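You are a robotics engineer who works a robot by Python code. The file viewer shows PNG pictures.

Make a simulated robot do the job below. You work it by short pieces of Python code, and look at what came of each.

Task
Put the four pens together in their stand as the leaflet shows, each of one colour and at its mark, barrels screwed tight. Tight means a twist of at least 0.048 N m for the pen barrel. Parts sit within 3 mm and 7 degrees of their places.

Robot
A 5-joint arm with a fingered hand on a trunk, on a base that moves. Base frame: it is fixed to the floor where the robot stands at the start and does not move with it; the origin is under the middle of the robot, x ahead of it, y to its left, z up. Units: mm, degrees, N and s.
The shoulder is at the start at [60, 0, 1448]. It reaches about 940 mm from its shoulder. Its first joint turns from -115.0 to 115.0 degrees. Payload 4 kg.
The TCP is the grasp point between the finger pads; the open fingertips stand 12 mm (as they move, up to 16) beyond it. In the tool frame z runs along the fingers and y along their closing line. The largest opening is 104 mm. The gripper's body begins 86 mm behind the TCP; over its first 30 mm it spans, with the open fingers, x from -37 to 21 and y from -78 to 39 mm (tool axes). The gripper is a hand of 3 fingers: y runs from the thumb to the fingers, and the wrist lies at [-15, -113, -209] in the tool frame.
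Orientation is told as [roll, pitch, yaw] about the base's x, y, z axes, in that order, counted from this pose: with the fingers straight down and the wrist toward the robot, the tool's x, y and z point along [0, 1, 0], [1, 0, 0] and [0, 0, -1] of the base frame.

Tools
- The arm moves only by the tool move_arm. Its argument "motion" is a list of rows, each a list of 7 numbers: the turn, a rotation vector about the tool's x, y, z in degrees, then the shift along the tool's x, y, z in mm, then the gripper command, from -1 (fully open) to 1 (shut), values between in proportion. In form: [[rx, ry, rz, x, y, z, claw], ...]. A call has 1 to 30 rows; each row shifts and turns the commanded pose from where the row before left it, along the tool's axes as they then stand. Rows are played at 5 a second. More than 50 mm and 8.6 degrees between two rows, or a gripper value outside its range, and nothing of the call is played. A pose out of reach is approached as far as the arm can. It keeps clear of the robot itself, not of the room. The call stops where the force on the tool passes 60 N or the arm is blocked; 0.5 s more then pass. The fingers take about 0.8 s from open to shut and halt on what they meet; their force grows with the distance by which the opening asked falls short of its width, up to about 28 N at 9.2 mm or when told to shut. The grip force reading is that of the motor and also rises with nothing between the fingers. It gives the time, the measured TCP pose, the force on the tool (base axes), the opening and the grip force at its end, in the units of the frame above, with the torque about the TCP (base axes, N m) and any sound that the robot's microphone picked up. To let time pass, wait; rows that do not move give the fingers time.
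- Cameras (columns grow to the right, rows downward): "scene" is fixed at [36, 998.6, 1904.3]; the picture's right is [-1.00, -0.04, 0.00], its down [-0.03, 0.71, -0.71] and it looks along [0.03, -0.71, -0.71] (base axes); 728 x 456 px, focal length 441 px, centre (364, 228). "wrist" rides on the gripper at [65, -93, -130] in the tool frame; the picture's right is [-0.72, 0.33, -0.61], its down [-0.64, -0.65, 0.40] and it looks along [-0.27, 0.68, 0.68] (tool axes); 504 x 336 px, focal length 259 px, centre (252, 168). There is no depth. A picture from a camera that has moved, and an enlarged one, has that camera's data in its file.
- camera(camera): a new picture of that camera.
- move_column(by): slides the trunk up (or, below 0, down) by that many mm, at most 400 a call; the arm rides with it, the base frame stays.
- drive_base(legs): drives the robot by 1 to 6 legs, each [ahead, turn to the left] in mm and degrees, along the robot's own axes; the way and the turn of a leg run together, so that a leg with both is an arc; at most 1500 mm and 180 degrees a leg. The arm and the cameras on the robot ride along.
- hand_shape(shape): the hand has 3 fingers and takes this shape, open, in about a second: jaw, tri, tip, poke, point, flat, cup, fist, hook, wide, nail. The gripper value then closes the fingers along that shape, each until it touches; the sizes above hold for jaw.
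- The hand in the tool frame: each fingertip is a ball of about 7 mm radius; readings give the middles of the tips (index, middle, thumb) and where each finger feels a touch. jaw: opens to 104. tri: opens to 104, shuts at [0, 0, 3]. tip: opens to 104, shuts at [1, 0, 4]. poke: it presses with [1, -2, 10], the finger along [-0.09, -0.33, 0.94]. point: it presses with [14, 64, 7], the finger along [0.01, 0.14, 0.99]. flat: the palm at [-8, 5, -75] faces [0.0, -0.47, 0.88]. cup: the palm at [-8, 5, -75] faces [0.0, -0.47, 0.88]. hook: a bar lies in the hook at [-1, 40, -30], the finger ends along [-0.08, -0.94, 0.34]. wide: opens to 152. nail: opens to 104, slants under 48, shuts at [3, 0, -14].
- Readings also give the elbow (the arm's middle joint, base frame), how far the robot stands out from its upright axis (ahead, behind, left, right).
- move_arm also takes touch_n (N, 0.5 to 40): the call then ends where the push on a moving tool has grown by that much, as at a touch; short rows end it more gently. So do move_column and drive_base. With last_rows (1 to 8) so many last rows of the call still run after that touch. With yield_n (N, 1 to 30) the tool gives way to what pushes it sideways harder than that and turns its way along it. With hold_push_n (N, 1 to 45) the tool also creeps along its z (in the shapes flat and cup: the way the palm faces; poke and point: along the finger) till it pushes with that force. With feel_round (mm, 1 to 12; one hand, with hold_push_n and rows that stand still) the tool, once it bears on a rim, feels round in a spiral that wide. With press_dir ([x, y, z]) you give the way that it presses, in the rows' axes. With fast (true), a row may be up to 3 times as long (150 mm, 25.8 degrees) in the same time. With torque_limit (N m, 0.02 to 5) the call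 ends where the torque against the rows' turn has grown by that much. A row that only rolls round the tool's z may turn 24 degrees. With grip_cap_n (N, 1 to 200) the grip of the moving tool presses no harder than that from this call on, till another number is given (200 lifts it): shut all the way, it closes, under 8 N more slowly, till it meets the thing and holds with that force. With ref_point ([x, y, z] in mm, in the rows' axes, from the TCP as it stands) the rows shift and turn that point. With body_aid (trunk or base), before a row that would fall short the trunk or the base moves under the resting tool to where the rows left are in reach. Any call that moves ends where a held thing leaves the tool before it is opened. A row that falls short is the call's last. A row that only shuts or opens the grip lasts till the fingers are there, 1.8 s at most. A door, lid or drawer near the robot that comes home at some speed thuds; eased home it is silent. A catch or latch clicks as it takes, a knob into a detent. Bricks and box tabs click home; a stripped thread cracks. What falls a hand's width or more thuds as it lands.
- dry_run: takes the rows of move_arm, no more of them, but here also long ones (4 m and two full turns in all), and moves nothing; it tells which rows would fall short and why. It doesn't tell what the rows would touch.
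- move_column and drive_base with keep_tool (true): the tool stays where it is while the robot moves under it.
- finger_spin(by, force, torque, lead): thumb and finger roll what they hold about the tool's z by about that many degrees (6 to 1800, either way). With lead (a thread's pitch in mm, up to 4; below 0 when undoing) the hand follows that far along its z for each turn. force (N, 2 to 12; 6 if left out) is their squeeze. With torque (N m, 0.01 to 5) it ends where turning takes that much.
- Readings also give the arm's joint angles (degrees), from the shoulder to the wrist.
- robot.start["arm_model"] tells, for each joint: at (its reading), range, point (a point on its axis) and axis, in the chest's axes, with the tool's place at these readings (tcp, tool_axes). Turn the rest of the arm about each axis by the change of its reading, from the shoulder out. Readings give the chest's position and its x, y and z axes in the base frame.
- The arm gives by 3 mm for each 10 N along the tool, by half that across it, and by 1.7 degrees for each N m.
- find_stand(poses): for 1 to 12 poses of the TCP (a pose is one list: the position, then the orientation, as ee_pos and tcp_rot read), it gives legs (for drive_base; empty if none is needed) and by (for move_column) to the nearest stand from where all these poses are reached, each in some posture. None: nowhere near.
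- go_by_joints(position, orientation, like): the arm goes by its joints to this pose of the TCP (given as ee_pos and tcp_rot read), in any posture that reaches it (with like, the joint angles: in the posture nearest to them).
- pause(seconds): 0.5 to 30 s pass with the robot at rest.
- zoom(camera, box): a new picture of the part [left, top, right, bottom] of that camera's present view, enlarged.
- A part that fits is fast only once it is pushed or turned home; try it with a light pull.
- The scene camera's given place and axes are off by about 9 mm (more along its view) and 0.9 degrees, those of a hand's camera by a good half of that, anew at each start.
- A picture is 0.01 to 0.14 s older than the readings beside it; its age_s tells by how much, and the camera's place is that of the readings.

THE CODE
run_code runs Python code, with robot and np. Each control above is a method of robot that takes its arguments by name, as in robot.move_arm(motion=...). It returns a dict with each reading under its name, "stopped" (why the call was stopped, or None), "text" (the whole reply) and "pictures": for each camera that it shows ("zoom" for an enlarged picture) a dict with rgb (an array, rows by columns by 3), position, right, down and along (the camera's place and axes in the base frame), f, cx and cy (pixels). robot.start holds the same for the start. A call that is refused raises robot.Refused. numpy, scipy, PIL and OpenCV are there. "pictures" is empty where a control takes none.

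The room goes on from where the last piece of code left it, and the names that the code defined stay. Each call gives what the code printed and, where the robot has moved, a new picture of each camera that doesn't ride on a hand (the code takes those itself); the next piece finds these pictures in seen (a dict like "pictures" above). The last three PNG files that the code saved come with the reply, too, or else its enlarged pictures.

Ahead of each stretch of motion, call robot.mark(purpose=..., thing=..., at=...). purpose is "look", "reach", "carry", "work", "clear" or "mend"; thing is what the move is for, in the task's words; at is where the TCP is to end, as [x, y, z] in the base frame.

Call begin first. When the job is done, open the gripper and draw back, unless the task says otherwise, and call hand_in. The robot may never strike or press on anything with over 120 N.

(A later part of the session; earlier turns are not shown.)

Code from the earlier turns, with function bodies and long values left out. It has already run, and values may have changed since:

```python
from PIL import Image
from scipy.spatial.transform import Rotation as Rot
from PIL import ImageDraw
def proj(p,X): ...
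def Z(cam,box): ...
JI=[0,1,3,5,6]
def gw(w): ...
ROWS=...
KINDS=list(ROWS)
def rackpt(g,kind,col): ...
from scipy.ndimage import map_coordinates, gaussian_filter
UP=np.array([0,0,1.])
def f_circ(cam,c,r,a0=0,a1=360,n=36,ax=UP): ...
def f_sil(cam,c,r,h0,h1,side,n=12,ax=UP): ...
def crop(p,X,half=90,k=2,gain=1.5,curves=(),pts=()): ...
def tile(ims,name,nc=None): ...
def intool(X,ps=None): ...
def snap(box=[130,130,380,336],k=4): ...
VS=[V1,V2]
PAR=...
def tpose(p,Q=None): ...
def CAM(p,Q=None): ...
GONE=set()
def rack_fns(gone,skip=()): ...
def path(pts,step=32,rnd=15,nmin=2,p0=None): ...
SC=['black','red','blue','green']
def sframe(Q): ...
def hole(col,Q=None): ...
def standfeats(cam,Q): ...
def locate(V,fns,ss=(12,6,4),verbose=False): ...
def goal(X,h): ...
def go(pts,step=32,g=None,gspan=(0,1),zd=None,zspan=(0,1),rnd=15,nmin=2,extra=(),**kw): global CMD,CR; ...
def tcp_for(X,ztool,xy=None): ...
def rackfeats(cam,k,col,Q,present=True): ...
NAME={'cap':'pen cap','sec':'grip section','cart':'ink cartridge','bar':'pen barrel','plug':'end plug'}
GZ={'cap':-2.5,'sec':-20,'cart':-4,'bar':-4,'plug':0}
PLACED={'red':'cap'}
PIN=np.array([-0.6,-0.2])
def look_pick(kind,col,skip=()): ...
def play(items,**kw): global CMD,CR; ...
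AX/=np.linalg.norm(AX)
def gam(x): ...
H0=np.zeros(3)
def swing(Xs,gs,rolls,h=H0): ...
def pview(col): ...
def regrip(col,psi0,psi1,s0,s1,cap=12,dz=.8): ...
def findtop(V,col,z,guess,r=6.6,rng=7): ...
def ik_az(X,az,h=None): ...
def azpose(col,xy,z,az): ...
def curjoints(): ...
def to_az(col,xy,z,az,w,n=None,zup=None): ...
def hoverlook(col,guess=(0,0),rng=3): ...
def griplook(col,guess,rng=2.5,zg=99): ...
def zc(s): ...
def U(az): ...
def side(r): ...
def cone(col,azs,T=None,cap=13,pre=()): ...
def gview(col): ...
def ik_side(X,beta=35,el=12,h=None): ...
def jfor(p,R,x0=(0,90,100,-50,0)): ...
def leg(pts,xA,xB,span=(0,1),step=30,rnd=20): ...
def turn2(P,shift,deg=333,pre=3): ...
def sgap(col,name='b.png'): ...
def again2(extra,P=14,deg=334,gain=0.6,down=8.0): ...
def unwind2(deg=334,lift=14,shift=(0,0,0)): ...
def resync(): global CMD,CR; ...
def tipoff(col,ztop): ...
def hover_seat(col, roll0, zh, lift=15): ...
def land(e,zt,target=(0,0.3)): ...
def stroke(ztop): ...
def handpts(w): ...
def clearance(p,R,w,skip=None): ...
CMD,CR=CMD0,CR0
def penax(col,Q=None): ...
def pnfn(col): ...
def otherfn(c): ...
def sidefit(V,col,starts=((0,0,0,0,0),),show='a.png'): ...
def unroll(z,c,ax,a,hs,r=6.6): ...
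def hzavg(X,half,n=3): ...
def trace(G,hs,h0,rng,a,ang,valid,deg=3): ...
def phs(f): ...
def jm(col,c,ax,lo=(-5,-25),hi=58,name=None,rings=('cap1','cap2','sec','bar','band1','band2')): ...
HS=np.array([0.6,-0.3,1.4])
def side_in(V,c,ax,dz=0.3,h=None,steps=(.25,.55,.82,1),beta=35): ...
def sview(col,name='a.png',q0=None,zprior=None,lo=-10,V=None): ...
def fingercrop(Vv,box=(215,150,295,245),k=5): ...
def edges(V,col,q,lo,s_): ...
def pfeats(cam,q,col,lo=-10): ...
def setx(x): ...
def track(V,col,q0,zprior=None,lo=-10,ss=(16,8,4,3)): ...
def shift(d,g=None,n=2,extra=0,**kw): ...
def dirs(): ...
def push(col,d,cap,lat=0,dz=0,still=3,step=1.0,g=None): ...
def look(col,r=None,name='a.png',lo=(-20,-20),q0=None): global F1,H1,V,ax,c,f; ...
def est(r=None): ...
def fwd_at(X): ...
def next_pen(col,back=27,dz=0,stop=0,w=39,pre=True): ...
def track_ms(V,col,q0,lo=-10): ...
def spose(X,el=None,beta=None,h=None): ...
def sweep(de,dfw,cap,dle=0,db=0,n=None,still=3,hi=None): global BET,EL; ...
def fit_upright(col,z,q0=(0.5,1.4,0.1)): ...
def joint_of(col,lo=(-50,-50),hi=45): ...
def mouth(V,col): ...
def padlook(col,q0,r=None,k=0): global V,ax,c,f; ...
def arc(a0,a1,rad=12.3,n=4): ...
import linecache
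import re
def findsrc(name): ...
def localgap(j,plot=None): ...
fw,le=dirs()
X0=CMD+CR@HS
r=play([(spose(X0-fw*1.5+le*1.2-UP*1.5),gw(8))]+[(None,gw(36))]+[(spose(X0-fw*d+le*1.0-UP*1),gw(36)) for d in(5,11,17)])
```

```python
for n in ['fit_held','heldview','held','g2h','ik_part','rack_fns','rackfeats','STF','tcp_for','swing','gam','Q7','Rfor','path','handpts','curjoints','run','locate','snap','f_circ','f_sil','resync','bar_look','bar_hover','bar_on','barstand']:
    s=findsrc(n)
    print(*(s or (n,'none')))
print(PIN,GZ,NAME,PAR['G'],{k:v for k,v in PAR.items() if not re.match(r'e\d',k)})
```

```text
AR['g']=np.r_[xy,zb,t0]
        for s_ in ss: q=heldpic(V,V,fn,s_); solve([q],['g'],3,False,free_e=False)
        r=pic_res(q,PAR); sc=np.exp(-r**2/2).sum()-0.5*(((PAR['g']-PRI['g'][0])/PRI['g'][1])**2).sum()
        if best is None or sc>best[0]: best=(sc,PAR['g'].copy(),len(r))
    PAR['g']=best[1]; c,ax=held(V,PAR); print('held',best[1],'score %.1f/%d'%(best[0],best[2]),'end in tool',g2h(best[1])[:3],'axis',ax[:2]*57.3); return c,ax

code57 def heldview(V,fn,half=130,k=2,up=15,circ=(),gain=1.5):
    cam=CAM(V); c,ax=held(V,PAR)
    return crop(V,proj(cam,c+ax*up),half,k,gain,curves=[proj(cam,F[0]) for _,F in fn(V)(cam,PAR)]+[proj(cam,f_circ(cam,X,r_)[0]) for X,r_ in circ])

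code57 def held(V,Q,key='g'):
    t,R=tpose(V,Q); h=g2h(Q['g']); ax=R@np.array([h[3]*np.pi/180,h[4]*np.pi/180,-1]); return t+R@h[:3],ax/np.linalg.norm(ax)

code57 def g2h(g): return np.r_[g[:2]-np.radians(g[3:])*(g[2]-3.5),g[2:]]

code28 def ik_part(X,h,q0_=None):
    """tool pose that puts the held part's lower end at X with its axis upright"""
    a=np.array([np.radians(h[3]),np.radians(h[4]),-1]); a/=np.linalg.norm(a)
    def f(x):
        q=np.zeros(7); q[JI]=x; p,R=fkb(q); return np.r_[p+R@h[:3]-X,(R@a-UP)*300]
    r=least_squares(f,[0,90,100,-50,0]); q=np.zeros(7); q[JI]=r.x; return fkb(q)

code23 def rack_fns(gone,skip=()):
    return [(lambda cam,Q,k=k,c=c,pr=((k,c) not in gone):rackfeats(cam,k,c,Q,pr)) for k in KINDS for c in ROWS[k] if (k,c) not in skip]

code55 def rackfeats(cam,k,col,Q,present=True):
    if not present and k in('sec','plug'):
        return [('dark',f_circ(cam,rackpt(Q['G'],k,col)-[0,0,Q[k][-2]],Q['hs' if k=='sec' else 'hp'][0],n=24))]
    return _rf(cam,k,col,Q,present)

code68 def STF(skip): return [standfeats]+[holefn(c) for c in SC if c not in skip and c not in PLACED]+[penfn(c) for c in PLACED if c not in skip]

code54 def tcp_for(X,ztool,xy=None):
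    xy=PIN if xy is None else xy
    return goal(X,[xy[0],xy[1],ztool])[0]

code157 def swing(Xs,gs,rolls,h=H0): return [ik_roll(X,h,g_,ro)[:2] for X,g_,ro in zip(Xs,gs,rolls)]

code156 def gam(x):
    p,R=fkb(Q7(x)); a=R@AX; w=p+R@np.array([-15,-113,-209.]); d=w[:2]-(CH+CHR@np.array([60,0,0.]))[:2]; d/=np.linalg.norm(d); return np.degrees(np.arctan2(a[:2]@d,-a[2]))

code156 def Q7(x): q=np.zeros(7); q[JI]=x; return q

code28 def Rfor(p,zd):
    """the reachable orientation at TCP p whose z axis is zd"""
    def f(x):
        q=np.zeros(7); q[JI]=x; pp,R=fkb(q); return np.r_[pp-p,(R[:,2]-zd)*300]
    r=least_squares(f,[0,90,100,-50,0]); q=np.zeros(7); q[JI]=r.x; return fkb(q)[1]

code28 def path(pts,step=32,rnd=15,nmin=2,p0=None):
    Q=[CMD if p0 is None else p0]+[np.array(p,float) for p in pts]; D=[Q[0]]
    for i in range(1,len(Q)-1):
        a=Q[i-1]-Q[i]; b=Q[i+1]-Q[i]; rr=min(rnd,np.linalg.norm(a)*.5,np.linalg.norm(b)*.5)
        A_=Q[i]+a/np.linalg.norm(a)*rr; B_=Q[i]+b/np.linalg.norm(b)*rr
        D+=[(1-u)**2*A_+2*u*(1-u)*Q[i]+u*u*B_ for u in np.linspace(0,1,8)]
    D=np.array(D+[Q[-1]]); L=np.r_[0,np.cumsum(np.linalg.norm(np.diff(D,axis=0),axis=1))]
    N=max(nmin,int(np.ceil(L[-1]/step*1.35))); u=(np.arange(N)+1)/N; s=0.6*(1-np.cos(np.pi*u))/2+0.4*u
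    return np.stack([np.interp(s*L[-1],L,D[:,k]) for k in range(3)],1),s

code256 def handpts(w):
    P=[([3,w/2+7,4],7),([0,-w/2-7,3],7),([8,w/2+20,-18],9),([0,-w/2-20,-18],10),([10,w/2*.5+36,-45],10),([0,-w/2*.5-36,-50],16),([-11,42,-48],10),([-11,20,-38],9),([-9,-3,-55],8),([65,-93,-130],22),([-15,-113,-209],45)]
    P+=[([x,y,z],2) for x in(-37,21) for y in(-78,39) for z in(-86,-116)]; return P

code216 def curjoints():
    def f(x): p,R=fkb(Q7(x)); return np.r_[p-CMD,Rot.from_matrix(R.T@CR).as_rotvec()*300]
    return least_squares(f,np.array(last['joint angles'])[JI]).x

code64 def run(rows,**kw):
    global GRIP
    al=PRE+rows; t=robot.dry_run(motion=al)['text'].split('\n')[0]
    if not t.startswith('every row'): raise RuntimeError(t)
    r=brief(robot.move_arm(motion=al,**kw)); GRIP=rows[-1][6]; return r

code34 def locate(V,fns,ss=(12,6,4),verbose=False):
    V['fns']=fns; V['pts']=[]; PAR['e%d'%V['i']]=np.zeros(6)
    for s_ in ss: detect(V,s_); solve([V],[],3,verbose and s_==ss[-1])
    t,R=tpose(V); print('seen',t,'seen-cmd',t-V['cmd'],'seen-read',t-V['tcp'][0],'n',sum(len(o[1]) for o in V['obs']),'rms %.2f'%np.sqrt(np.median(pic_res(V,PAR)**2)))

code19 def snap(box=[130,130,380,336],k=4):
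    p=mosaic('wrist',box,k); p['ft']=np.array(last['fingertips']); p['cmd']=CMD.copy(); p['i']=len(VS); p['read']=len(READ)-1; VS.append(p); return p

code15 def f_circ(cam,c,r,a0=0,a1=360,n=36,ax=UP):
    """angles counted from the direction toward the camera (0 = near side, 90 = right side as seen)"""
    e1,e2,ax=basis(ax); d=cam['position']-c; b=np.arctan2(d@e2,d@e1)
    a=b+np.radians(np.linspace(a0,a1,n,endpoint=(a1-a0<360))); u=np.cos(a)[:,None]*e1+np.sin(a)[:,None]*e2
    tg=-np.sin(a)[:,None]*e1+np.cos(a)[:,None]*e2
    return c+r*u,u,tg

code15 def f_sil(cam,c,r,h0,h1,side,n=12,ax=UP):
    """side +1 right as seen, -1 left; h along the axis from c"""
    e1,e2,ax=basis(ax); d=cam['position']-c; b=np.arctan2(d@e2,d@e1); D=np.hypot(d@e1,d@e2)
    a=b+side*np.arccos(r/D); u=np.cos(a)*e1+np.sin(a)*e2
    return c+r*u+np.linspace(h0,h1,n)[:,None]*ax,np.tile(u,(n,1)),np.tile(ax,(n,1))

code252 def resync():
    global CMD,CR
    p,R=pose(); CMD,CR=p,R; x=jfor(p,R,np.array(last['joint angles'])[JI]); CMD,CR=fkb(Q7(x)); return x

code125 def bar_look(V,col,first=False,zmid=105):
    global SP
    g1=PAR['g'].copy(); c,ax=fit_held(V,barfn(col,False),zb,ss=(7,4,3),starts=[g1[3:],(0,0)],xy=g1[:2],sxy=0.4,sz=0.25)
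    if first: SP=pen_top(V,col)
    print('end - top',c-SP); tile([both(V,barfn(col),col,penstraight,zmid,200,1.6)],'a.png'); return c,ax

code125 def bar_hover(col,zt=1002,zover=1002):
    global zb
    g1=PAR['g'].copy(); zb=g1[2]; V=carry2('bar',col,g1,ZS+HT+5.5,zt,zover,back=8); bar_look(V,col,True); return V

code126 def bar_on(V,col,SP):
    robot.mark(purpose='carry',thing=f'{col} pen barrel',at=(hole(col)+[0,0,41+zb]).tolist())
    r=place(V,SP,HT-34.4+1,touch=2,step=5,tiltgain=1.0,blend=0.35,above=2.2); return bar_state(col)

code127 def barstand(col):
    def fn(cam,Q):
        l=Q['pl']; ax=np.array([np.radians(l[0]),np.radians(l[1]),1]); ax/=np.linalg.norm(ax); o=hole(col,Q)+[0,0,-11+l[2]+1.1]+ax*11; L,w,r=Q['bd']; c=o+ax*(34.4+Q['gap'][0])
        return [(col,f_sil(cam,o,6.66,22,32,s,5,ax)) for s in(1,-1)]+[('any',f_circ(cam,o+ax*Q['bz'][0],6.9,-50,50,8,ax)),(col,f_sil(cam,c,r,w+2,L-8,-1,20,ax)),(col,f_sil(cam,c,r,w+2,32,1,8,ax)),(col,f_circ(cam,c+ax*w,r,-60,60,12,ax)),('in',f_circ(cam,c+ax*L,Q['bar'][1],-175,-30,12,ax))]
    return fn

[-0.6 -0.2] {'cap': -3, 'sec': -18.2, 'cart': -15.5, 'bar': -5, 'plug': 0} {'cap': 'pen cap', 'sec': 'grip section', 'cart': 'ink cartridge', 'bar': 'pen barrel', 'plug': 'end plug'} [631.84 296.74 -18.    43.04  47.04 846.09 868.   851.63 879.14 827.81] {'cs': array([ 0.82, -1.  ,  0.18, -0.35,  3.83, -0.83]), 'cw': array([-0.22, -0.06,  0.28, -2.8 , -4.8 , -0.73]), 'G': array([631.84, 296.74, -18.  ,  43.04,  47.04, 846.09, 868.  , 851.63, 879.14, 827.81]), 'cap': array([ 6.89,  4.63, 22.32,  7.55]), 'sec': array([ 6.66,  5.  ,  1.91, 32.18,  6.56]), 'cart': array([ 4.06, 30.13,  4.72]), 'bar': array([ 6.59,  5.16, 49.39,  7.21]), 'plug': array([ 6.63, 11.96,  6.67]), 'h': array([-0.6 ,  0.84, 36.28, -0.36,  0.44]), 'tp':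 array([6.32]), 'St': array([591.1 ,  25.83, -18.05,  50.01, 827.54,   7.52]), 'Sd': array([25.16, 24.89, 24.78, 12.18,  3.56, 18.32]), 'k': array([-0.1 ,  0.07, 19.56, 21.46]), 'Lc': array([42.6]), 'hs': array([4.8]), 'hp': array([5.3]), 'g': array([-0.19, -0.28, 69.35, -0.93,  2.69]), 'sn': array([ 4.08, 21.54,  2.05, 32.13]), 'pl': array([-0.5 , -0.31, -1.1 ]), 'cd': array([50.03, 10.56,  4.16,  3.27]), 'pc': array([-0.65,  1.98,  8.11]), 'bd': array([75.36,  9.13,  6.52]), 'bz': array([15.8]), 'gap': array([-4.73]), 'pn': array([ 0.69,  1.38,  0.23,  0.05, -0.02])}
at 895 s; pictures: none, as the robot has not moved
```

```python
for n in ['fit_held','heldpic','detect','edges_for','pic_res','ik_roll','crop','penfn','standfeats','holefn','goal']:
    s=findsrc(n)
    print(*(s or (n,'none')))
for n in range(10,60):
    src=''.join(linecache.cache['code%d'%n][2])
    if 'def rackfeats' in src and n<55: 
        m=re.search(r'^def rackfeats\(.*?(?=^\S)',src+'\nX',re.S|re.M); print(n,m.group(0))
print(ROWS,KINDS,PLACED,H0,AX,JI)
for c_ in SC: print(c_,rackpt(PAR['G'],'plug',c_),hole(c_))
print(curjoints(),CMD)
```

```text
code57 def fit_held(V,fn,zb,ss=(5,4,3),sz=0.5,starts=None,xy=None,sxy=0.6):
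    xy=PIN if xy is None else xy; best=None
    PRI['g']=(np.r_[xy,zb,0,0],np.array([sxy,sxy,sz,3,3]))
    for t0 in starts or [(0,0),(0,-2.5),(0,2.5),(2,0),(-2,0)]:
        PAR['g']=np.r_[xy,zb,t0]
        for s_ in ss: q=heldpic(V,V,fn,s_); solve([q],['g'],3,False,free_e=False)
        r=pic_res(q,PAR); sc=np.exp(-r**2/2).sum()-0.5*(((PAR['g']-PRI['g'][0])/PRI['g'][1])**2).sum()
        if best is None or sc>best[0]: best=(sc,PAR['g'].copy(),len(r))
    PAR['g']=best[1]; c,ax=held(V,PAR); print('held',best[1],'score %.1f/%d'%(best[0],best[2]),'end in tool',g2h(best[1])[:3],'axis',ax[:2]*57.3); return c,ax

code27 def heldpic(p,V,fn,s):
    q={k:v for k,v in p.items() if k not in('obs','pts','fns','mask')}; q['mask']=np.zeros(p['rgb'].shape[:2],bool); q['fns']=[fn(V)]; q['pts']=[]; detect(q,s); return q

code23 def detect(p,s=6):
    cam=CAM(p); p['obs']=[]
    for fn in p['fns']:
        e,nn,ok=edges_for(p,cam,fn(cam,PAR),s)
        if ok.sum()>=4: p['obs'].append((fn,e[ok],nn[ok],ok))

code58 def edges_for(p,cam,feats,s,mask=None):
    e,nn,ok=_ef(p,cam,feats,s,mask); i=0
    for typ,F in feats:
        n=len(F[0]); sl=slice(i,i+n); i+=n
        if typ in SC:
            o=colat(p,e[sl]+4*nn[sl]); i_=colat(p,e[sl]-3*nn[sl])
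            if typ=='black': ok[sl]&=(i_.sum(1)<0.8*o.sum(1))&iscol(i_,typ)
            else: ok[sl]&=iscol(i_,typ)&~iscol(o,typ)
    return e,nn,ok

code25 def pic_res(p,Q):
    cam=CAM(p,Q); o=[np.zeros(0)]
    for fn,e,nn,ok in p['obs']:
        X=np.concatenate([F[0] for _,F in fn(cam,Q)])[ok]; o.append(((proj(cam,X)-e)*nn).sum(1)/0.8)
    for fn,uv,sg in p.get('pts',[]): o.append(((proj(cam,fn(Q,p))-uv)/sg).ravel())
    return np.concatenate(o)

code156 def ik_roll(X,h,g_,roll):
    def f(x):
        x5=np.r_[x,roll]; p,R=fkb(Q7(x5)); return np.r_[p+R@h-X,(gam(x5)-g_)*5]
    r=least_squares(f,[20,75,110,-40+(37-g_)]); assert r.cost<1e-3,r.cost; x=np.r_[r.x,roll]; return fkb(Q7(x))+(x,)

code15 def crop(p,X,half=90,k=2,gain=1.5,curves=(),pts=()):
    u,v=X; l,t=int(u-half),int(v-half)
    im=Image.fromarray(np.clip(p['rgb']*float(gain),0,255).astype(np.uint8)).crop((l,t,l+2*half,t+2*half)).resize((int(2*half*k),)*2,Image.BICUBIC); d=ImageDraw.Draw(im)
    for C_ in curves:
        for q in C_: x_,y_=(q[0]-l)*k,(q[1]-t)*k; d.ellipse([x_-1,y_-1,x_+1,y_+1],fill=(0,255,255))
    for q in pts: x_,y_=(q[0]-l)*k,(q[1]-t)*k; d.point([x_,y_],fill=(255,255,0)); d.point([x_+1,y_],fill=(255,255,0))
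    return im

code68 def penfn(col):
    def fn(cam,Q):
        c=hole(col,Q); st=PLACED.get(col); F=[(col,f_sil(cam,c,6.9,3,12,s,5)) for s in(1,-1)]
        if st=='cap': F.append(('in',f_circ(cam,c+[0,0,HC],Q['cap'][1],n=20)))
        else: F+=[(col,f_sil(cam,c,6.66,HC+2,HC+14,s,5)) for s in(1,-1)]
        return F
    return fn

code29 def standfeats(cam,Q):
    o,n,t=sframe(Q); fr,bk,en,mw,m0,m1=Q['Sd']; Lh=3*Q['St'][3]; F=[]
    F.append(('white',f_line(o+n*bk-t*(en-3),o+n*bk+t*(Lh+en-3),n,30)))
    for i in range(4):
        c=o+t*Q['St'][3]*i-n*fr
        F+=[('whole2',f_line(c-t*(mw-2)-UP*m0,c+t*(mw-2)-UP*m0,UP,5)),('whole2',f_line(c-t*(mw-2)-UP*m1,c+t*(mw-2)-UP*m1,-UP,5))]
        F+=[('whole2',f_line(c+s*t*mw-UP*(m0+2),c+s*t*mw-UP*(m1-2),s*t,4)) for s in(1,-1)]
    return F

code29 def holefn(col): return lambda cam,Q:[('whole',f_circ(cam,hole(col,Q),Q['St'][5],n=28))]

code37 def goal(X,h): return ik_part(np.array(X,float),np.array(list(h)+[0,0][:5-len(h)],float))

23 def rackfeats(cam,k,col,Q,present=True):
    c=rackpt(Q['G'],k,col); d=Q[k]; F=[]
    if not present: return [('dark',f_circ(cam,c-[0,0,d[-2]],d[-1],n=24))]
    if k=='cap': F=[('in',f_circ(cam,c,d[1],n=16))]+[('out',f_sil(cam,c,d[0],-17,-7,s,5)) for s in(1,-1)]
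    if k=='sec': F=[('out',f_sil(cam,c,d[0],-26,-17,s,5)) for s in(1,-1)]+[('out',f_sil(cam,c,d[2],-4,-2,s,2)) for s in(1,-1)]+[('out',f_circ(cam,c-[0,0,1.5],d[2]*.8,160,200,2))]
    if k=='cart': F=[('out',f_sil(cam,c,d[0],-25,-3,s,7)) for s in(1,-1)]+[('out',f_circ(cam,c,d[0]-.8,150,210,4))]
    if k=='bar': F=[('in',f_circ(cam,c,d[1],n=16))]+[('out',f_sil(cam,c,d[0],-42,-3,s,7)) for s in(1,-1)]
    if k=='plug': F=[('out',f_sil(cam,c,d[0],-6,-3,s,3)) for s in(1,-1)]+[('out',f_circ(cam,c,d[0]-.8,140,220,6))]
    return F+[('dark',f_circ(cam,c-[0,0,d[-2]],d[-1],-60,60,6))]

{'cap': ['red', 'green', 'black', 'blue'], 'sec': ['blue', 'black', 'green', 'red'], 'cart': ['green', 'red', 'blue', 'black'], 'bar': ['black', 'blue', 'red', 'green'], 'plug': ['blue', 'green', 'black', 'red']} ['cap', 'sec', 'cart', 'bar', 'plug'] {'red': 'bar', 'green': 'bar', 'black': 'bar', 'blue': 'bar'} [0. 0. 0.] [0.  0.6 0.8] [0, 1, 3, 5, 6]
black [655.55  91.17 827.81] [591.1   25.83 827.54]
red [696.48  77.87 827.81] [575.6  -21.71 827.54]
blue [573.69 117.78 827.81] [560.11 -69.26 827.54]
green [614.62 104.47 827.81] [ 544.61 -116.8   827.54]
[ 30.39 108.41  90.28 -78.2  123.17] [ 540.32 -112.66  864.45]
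at 895 s; pictures: none, as the robot has not moved
```

```python
cand=[]
for v in VS:
    if 'e%d'%v['i'] not in PAR or v.get('cam','wrist')!='wrist': continue
    try: cam=CAM(v)
    except Exception: continue
    for c_ in SC:
        X=rackpt(PAR['G'],'plug',c_); u=proj(cam,X-[0,0,6]); d=np.linalg.norm(cam['position']-X); H,W=v['rgb'].shape[:2]
        if 70<u[0]<W-70 and 70<u[1]<H-70 and (X-cam['position'])@cam['along']>0: cand.append((d/v['f'],v['i'],c_,u,d,np.degrees(np.arcsin((cam['position'][2]-X[2])/d))))
cand.sort(key=lambda x:x[0]); ims=[]; used=set()
for s_,i,c_,u,d,el_ in cand:
    if (i//3,c_) in used: continue
    used.add((i//3,c_)); im=crop(VS[i],u,60,2.4,1.8); ImageDraw.Draw(im).text((2,2),'%d %s d%.0f el%.0f'%(i,c_,d,el_),fill=(255,255,0)); ims.append(im)
    if len(ims)==12: break
tile(ims,'a.png',4)
full=robot.camera(camera='wrist')['pictures']['wrist']; Image.fromarray(np.clip(full['rgb']*1.4,0,255).astype(np.uint8)).resize((1008,672)).save('b.png')
z=Z('scene',[110,200,190,260]); Image.fromarray(np.clip(z['rgb']*1.5,0,255).astype(np.uint8)).save('c.png')
```

```text
at 895 s; pictures: a.png, b.png, c.png
```

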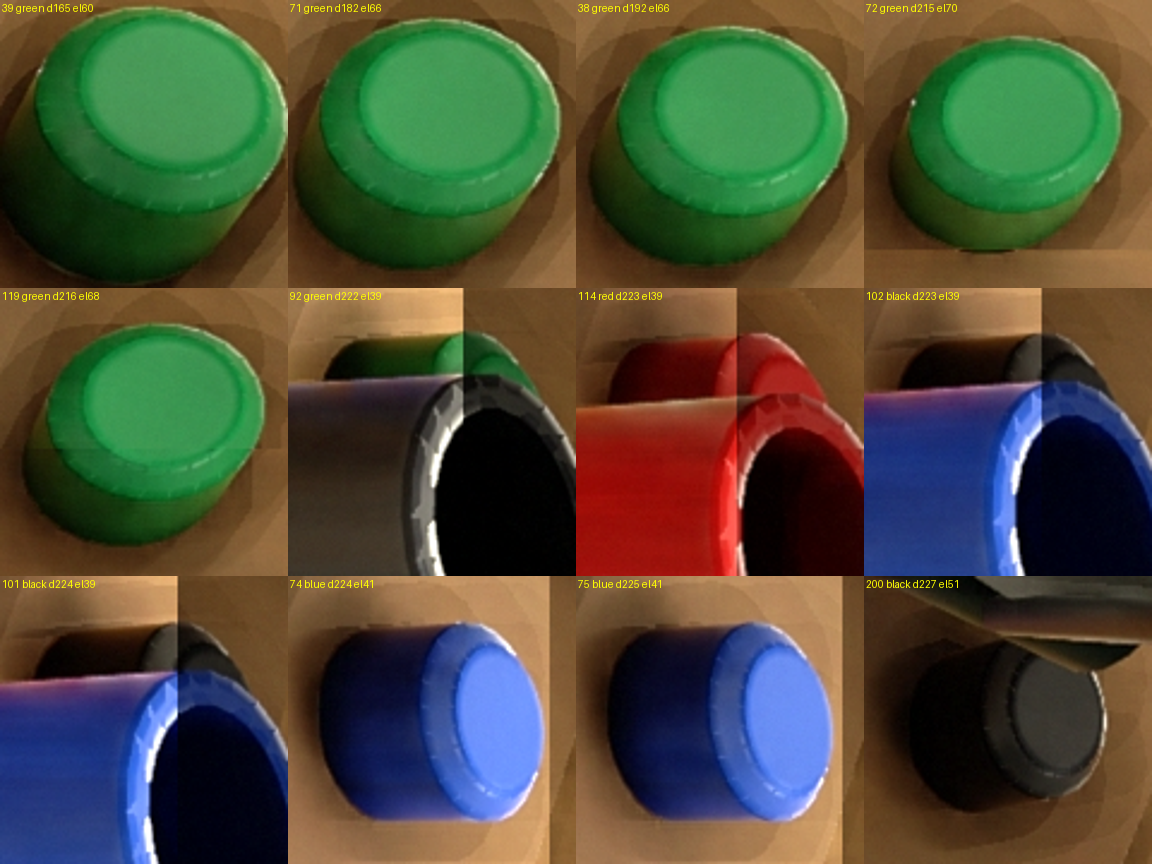

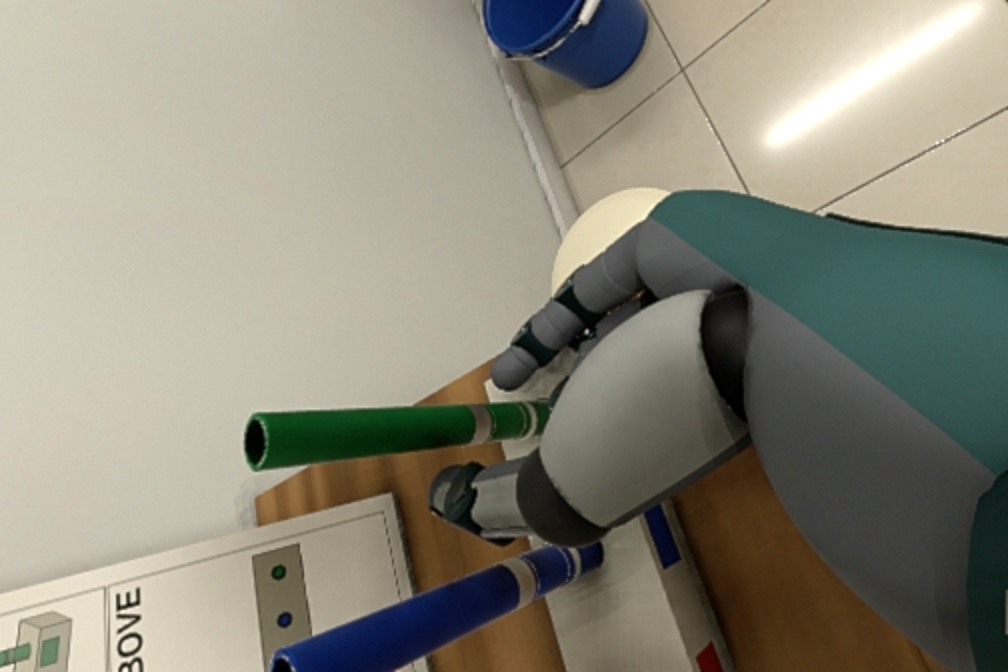

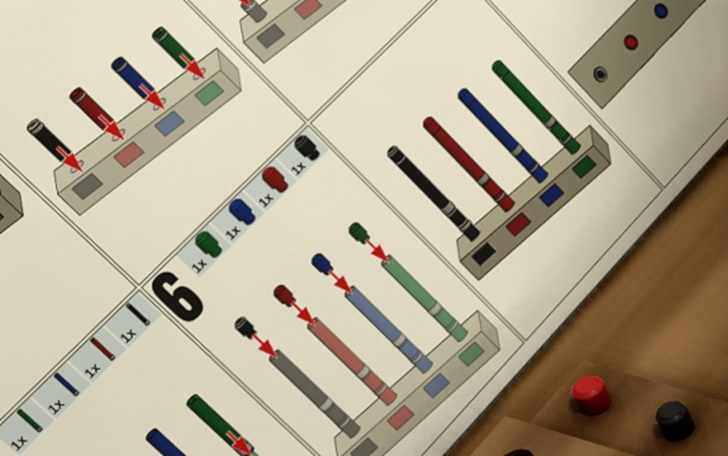

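```python
xA=curjoints(); X=rackpt(PAR['G'],'plug','green'); pv,Rv=goal(X,[PIN[0],PIN[1],17]); xB=jfor(pv,Rv); print(xB,gam(xA),gam(xB),pv)
fw,le=dirs(); o,n,t=sframe(PAR); n=n*np.sign(n@fw)
hv=pv-np.array([0.4,-1.0,-0.7])
def mkpath(b1,b2,z1,z2,span):
    pts=[CMD-fw*27+UP*3, np.r_[(hole('blue')-n*b1)[:2],z1], np.r_[(hole('black')-n*b2+t*np.sign(t[1])*30)[:2],z2], np.r_[hv[:2],hv[2]+28]-[3,3,0], hv]
    PP,s=path(pts,step=26,rnd=30); a=np.clip((s-span[0])/(span[1]-span[0]),0,1); a=a*a*(3-2*a)*0.4+0.6*a
    return swing(PP,gam(xA)+(gam(xB)-gam(xA))*a,xA[4]+(xB[4]-xA[4])*a),s
for cfg in [(50,60,900,900,(0.07,0.9)),(60,70,895,895,(0.07,0.9)),(70,75,890,890,(0.07,0.92))]:
    poses,s=mkpath(*cfg); cl=np.array([clearance(p,R,30) for p,R in poses])
    rot=[np.degrees(np.linalg.norm(Rot.from_matrix(a[1].T@b[1]).as_rotvec())) for a,b in zip([(CMD,CR)]+poses[:-1],poses)]
    print(cfg,len(poses),'pens',cl[:,0].astype(int).tolist(),'stand',cl[2:,1].min(),'table',cl[:,2].min(),'maxrot %.1f'%max(rot))
```

```text
[ -0.74  90.57 104.54 -52.12  -0.01] 59.487833707766555 36.999327872682265 [615.   104.98 844.81]
(50, 60, 900, 900, (0.07, 0.9)) 17 pens [5, 13, 20, 22, 31, 32, 35, 30, 26, 20, 2, 2, 20, 37, 46, 48, 49] stand 28.0 table 18.0 maxrot 17.0
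(60, 70, 895, 895, (0.07, 0.9)) 17 pens [5, 13, 22, 27, 38, 42, 45, 40, 36, 29, 10, 5, 18, 36, 46, 48, 49] stand 27.0 table 18.0 maxrot 17.2
(70, 75, 890, 890, (0.07, 0.92)) 17 pens [5, 14, 24, 31, 44, 51, 53, 48, 44, 36, 15, 6, 14, 31, 46, 48, 49] stand 27.0 table 18.0 maxrot 17.0
at 895 s; pictures: none, as the robot has not moved
```

```python
def mkpath(b1,b2,l2,z1,z2,span,step=17):
    pts=[CMD-fw*27+UP*3, np.r_[(hole('blue')-n*b1)[:2],z1], np.r_[(hole('black')-n*b2+t*np.sign(t[1])*l2)[:2],z2], np.r_[hv[:2],hv[2]+22]-[6,0,0], hv]
    PP,s=path(pts,step=step,rnd=35); N=len(s); u=(np.arange(N)+1)/N; a=np.clip((u-span[0])/(span[1]-span[0]),0,1)
    return swing(PP,gam(xA)+(gam(xB)-gam(xA))*a,xA[4]+(xB[4]-xA[4])*a),s
for cfg in [(55,65,60,890,895,(0.12,0.88)),(55,70,70,890,895,(0.12,0.85)),(55,65,75,885,890,(0.12,0.8))]:
    poses,s=mkpath(*cfg); cl=np.array([clearance(p,R,30) for p,R in poses])
    rot=[np.degrees(np.linalg.norm(Rot.from_matrix(a[1].T@b[1]).as_rotvec())) for a,b in zip([(CMD,CR)]+poses[:-1],poses)]
    print(cfg,len(poses),'pens',cl[:,0].astype(int).tolist(),'stand',cl[2:,1].min(),'table',cl[:,2].astype(int).tolist(),'maxrot %.1f'%max(rot))
```

```text
(55, 65, 60, 890, 895, (0.12, 0.88)) 26 pens [3, 7, 13, 19, 22, 25, 32, 38, 36, 37, 39, 34, 35, 33, 31, 24, 18, 20, 16, 18, 17, 31, 44, 46, 48, 49] stand 19.0 table [18, 19, 20, 28, 40, 51, 62, 70, 74, 76, 77, 78, 79, 80, 81, 82, 81, 78, 73, 67, 63, 58, 51, 44, 37, 32] maxrot 8.6
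(55, 70, 70, 890, 895, (0.12, 0.85)) 26 pens [3, 7, 13, 19, 22, 26, 33, 38, 36, 39, 39, 35, 36, 36, 30, 26, 24, 26, 26, 23, 26, 40, 44, 46, 48, 49] stand 19.0 table [18, 19, 20, 29, 41, 53, 64, 71, 74, 76, 77, 79, 80, 81, 81, 82, 81, 78, 73, 68, 63, 58, 52, 44, 38, 32] maxrot 9.0
(55, 65, 75, 885, 890, (0.12, 0.8)) 26 pens [3, 7, 13, 19, 22, 26, 34, 37, 35, 37, 37, 32, 30, 30, 23, 17, 21, 25, 32, 31, 38, 41, 44, 46, 48, 49] stand 19.0 table [18, 19, 20, 29, 40, 51, 62, 67, 70, 71, 73, 74, 75, 76, 76, 76, 76, 75, 71, 67, 62, 58, 52, 44, 37, 32] maxrot 9.6
at 895 s; pictures: none, as the robot has not moved
```

```python
poses,s=mkpath(55,70,70,890,895,(0.1,0.89),step=16); cl=np.array([clearance(p,R,30) for p,R in poses])
rot=[np.degrees(np.linalg.norm(Rot.from_matrix(a[1].T@b[1]).as_rotvec())) for a,b in zip([(CMD,CR)]+poses[:-1],poses)]
print(len(poses),cl[:,0].astype(int).tolist(),max(rot)); assert max(rot)<8.55 and cl[4:,0].min()>=18 and len(poses)<=30
ws=36+(22-36)*np.clip((s-0.15)/0.5,0,1)
robot.mark(purpose='reach',thing='green end plug',at=tcp_for(X,0).tolist())
r=play([(p,gw(w_)) for p,w_ in zip(poses,ws)])
V=look_pick('plug','green')
cam=CAM(V); tile([crop(V,proj(cam,rackpt(PAR['G'],'plug','green')),170,2.4,1.7,curves=[proj(cam,F[0]) for _,F in rackfeats(cam,'plug','green',PAR)])],'a.png')
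```

```text
28 [3, 7, 12, 18, 21, 24, 29, 37, 37, 37, 40, 38, 36, 37, 36, 33, 28, 25, 27, 24, 24, 18, 21, 33, 45, 47, 48, 49] 7.863314829159282
t 900.7 pos [614.1, 106.6, 845.0] rot [-0.1, -0.1, -18.9] F [-0.2, -0.1, -0.3] w 24.0 gf 0.1  
   tips [0.2, 18.0, 4.4] [0.2, -18.3, 2.7] touch None T [0.01, 0.01, 0.01] []
seen [613.2 106.1 844.8] seen-cmd [-1.4   0.13 -0.71] seen-read [-0.9 -0.5 -0.2] n 113 rms 0.36
part top in tool [-1.07  1.84 16.99]
at 901 s; pictures: scene, a.png
```

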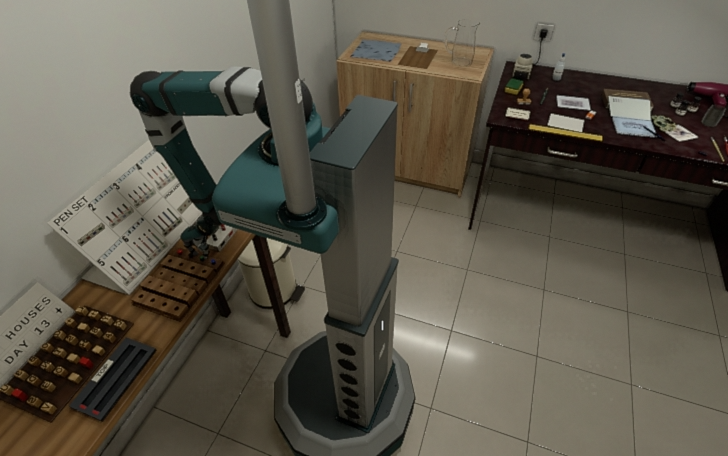

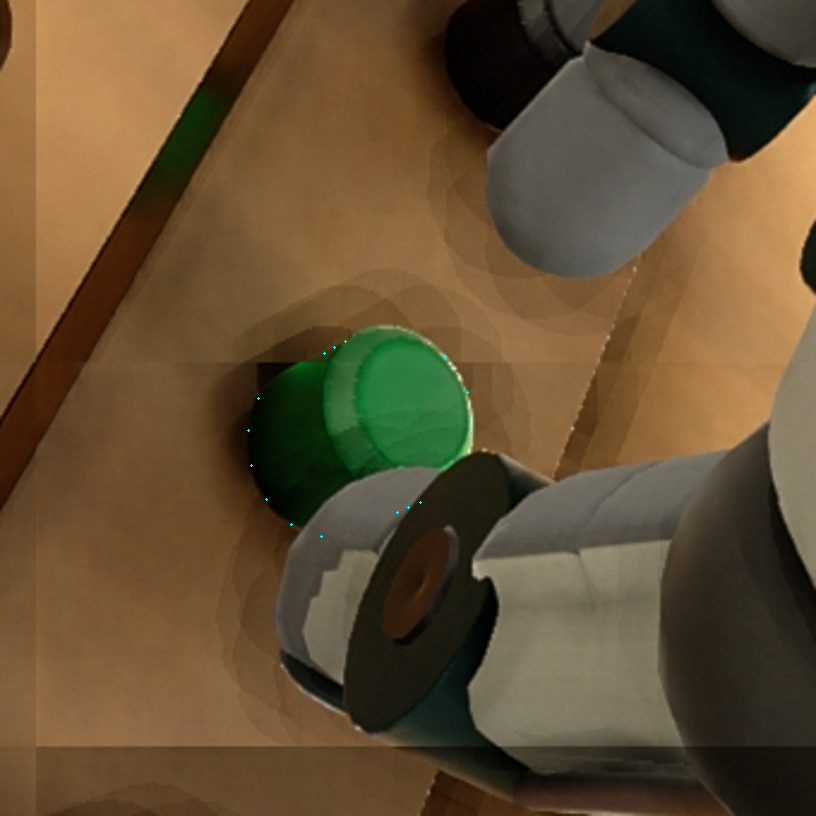

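```python
from scipy.optimize import minimize
def gradimg(V):
    if 'G_' not in V: I=np.sqrt(V['rgb'].astype(np.float32)+6); V['G_']=[gaussian_filter(I,(1.0,1.0,0),order=o) for o in((0,1,0),(1,0,0))]
    return V['G_']
def escore(V,cam,F):
    G=gradimg(V); uv=proj(cam,F[0]); tg=proj(cam,F[0]+F[2]*.1)-uv; tg/=np.linalg.norm(tg,axis=1)[:,None]; n_=np.c_[-tg[:,1],tg[:,0]]
    g=sum(np.stack([map_coordinates(G[k][...,c_],[uv[:,1]-.5,uv[:,0]-.5],order=1) for c_ in range(3)],-1)*n_[:,k:k+1] for k in(0,1)); return np.sqrt(np.linalg.norm(g,axis=1)).mean()
views=[(VS[39],'green'),(VS[71],'green'),(VS[74],'blue'),(VS[119],'green'),(V,'green')]
def pf(cam,c,q): 
    rt,hc,hb,r=q
    return [f_circ(cam,c,rt,0,360,30),f_circ(cam,c-UP*hc,r,-80,80,20),f_circ(cam,c-UP*hb,r,-60,60,16),f_sil(cam,c,r,-hb+1,-hc-1,1,6),f_sil(cam,c,r,-hb+1,-hc-1,-1,6)]
ims=[]
for v,c_ in views:
    cam=CAM(v); X_=rackpt(PAR['G'],'plug',c_); best=None
    for dz in(0,-1,-2):
      for hc in(1.2,2):
        f_=lambda x:-sum(escore(v,cam,F) for F in pf(cam,X_+[0,0,x[0]]+np.r_[x[5:7],0],[x[1],x[2],x[3]+x[0],x[4]]))+0.05*(x[5]**2+x[6]**2)
        x0=np.array([dz,4.7,hc,11.96,6.6,0,0]); o_=minimize(f_,x0,method='Nelder-Mead',options=dict(initial_simplex=np.vstack([x0,x0+np.eye(7)*.3]),maxfev=500))
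        if best is None or o_.fun<best.fun: best=o_
    x=best.x; print(v['i'],c_,np.round(x,2),round(best.fun,2))
    ims.append(crop(v,proj(cam,X_-UP*5),70,2.6,1.8,curves=[proj(cam,F[0]) for F in pf(cam,X_+[x[5],x[6],x[0]],[x[1],x[2],x[3]+x[0],x[4]])]))
tile(ims,'a.png',3)
```

```text
39 green [ 0.76  5.07  1.97 11.7   6.88  0.27  0.04] -4.39
71 green [ 0.15  4.57  1.65 12.26  6.87  0.37  0.17] -4.41
74 blue [-1.46  6.82  0.19 12.65  6.68  0.25 -0.55] -5.31
119 green [ 0.35  4.58  1.53 11.98  6.82  0.11 -0.02] -4.31
285 green [ 0.43  5.06  1.87 12.4   6.59  0.28  0.01] -3.94
at 901 s; pictures: a.png
```

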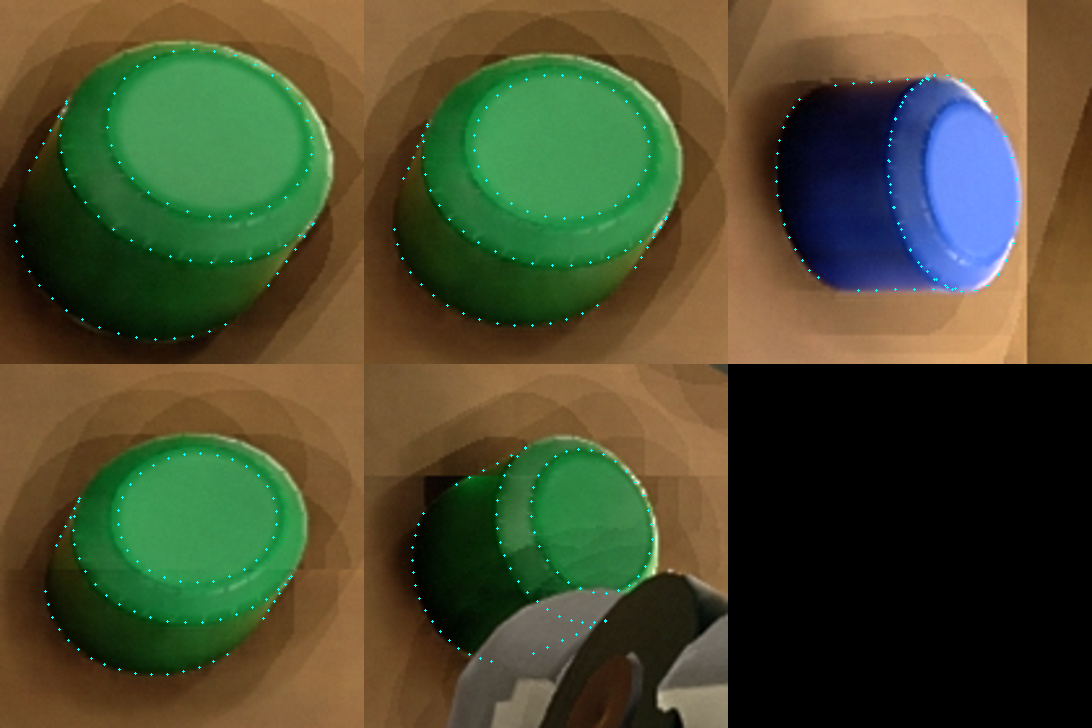

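```python
OFFR=np.array([-1.2,0.0,-0.7]); GZ['plug']=-0.3
def plug_down(col,V,gain=0.8,force=6):
    X=rackpt(PAR['G'],'plug',col); off=tpose(V)[0]-CMD; off[:2]=off[:2]*gain+OFFR[:2]*(1-gain); d=tcp_for(X,GZ['plug'])-off-CMD
    r=go([CMD+[d[0],d[1],d[2]*.35],CMD+d],step=7,rnd=3)
    V=look_pick('plug',col); e=intool(X,tpose(V))-np.r_[PIN,GZ['plug']]; print('e',e,'F',r['contact_force'],r.get('touch'))
    return V,e
Vb,e=plug_down('green',V)
cam=CAM(Vb); tile([crop(Vb,proj(cam,rackpt(PAR['G'],'plug','green')),170,2.4,1.7,curves=[proj(cam,F[0]) for _,F in rackfeats(cam,'plug','green',PAR)])],'a.png')
```

```text
t 901.9 pos [613.7, 104.6, 827.6] rot [-0.1, -0.1, -18.9] F [0.2, 0.5, 3.2] w 24.1 gf 0.0  
   cmd [616.36 104.88 828.22] err [-2.66 -0.28 -0.62] drot [-0.1  -0.1   0.21]
seen [614.49 104.95 827.75] seen-cmd [-1.87  0.07 -0.47] seen-read [0.79 0.35 0.15] n 90 rms 0.54
part top in tool [-0.41  0.28 -0.06]
e [0.19 0.48 0.24] F [0.2, 0.5, 3.2] [[3.3, 18.3, 11.9], None, [3.7, -21.8, 12.1]]
at 902 s; pictures: scene, a.png
```

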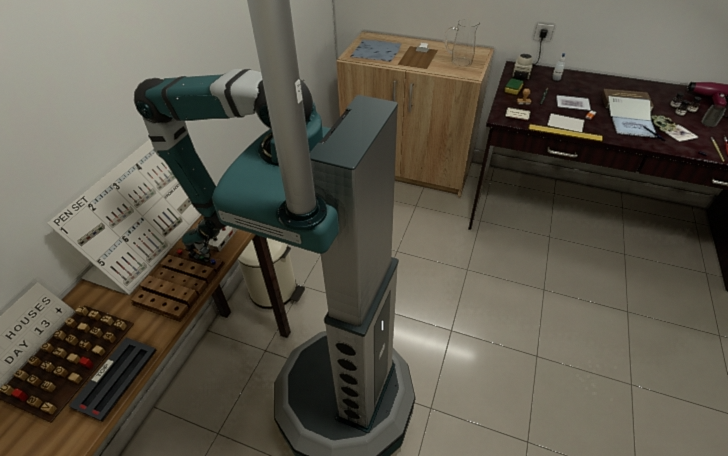

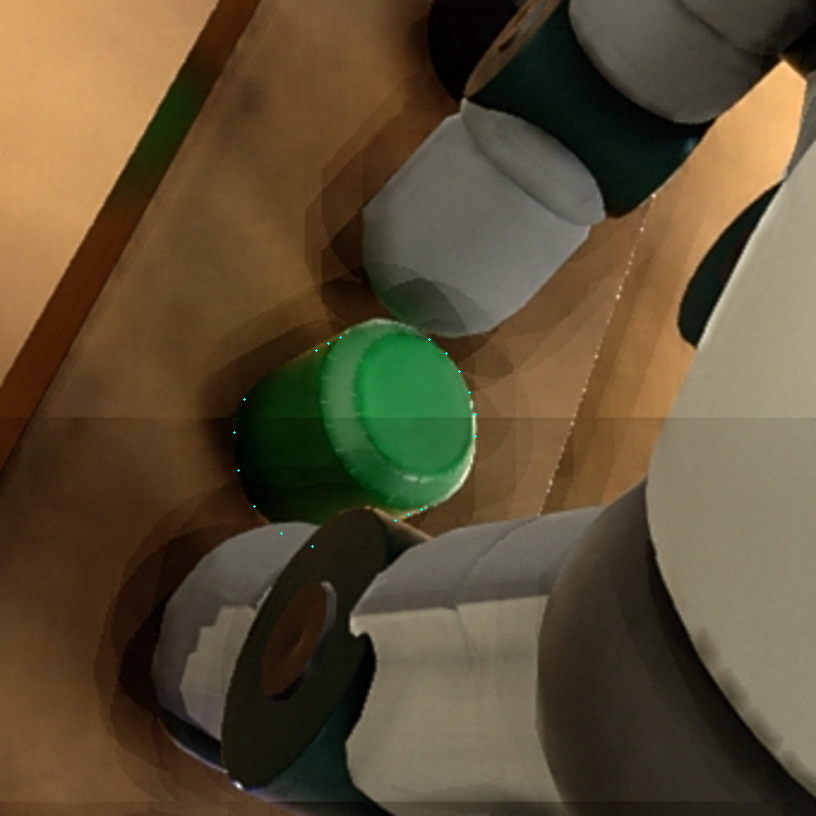

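```python
r=go([CMD+[0,0,1.0]],step=2,nmin=1,extra=[[0,0,0,0,0,0,1]],grip_cap_n=6)
print('   tips',r['fingertips'][0],r['fingertips'][2],'touch',r.get('touch'))
Vb=look_pick('plug','green',[('plug','green')])
cam=CAM(Vb); tile([crop(Vb,proj(cam,rackpt(PAR['G'],'plug','green')),170,2.4,1.7,curves=[proj(cam,F[0]) for _,F in rackfeats(cam,'plug','green',PAR)])],'a.png')
```

```text
t 903.4 pos [614.2, 104.7, 828.1] rot [-0.1, -0.2, -18.9] F [1.7, -0.8, 1.7] w 10.1 gf 6.3  
   cmd [616.36 104.88 829.22] err [-2.16 -0.18 -1.12] drot [-0.1  -0.2   0.21]
   tips [1.1, 10.0, 4.2] [0.2, -13.3, 3.1] touch [[1.0, 7.3, 6.3], None, [-0.3, -8.2, 3.1]]
seen [614.99 105.   828.21] seen-cmd [-1.37  0.13 -1.01] seen-read [0.79 0.3  0.11] n 91 rms 0.48
part top in tool [-0.62 -0.19  0.4 ]
at 903 s; pictures: scene, a.png
```

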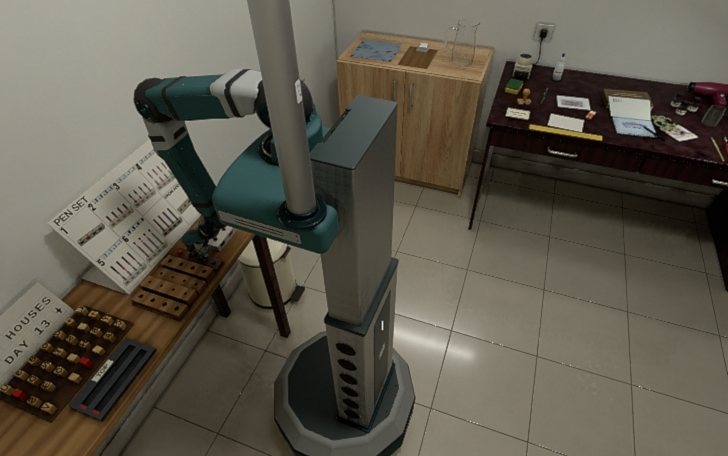

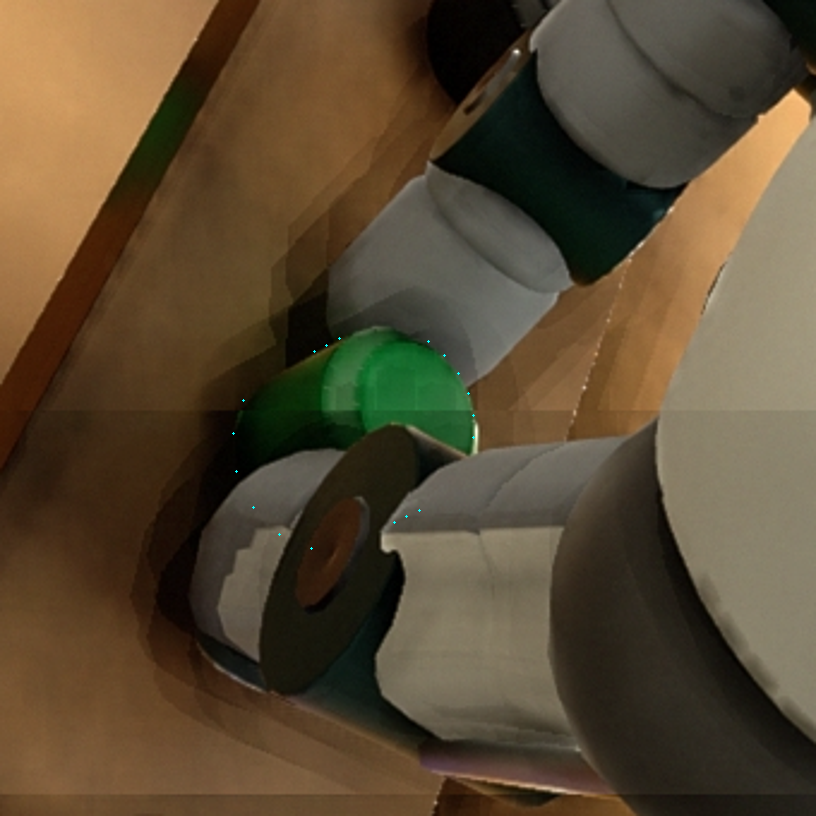

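```python
TOP0=intool(rackpt(PAR['G'],'plug','green')+[0,0,0.3],tpose(Vb))
robot.mark(purpose='carry',thing='green end plug',at=(hole('green')+[0,0,123]).tolist())
r=go([CMD+[0,0,26]],step=10); GONE.add(('plug','green')); print(r['fingertips'],r.get('touch'))
V=snap([70,130,380,336]); locate(V,rack_fns(GONE)+[standfeats],ss=(14,7,4))
t_,R_=tpose(V); cam=CAM(V); c0=t_+R_@TOP0; ax0=-R_[:,2]
cur=[proj(cam,F[0]) for F in pf(cam,c0,[4.8,1.7,12.3,6.65])]+[proj(cam,f_circ(cam,c0-UP*18,4.9,-90,90,12)[0])]
tile([crop(V,proj(cam,c0-UP*9),100,4,1.9,curves=cur),crop(V,proj(cam,c0-UP*9),100,4,2.4)],'a.png',2)
```

```text
t 904.6 pos [614.8, 104.7, 853.8] rot [-0.2, -0.1, -18.9] F [0.7, 0.6, 0.1] w 9.8 gf 6.4  
   cmd [616.36 104.88 855.22] err [-1.56 -0.18 -1.42] drot [-0.2  -0.1   0.21]
[[1.1, 10.0, 4.2], [-8.9, -2.1, -58.0], [0.2, -13.3, 3.1]] [[-0.6, 5.9, 4.1], None, [0.4, -8.1, 2.8]]
seen [614.74 104.21 853.87] seen-cmd [-1.62 -0.66 -1.35] seen-read [-0.06 -0.49  0.07] n 137 rms 0.47
at 905 s; pictures: scene, a.png
```

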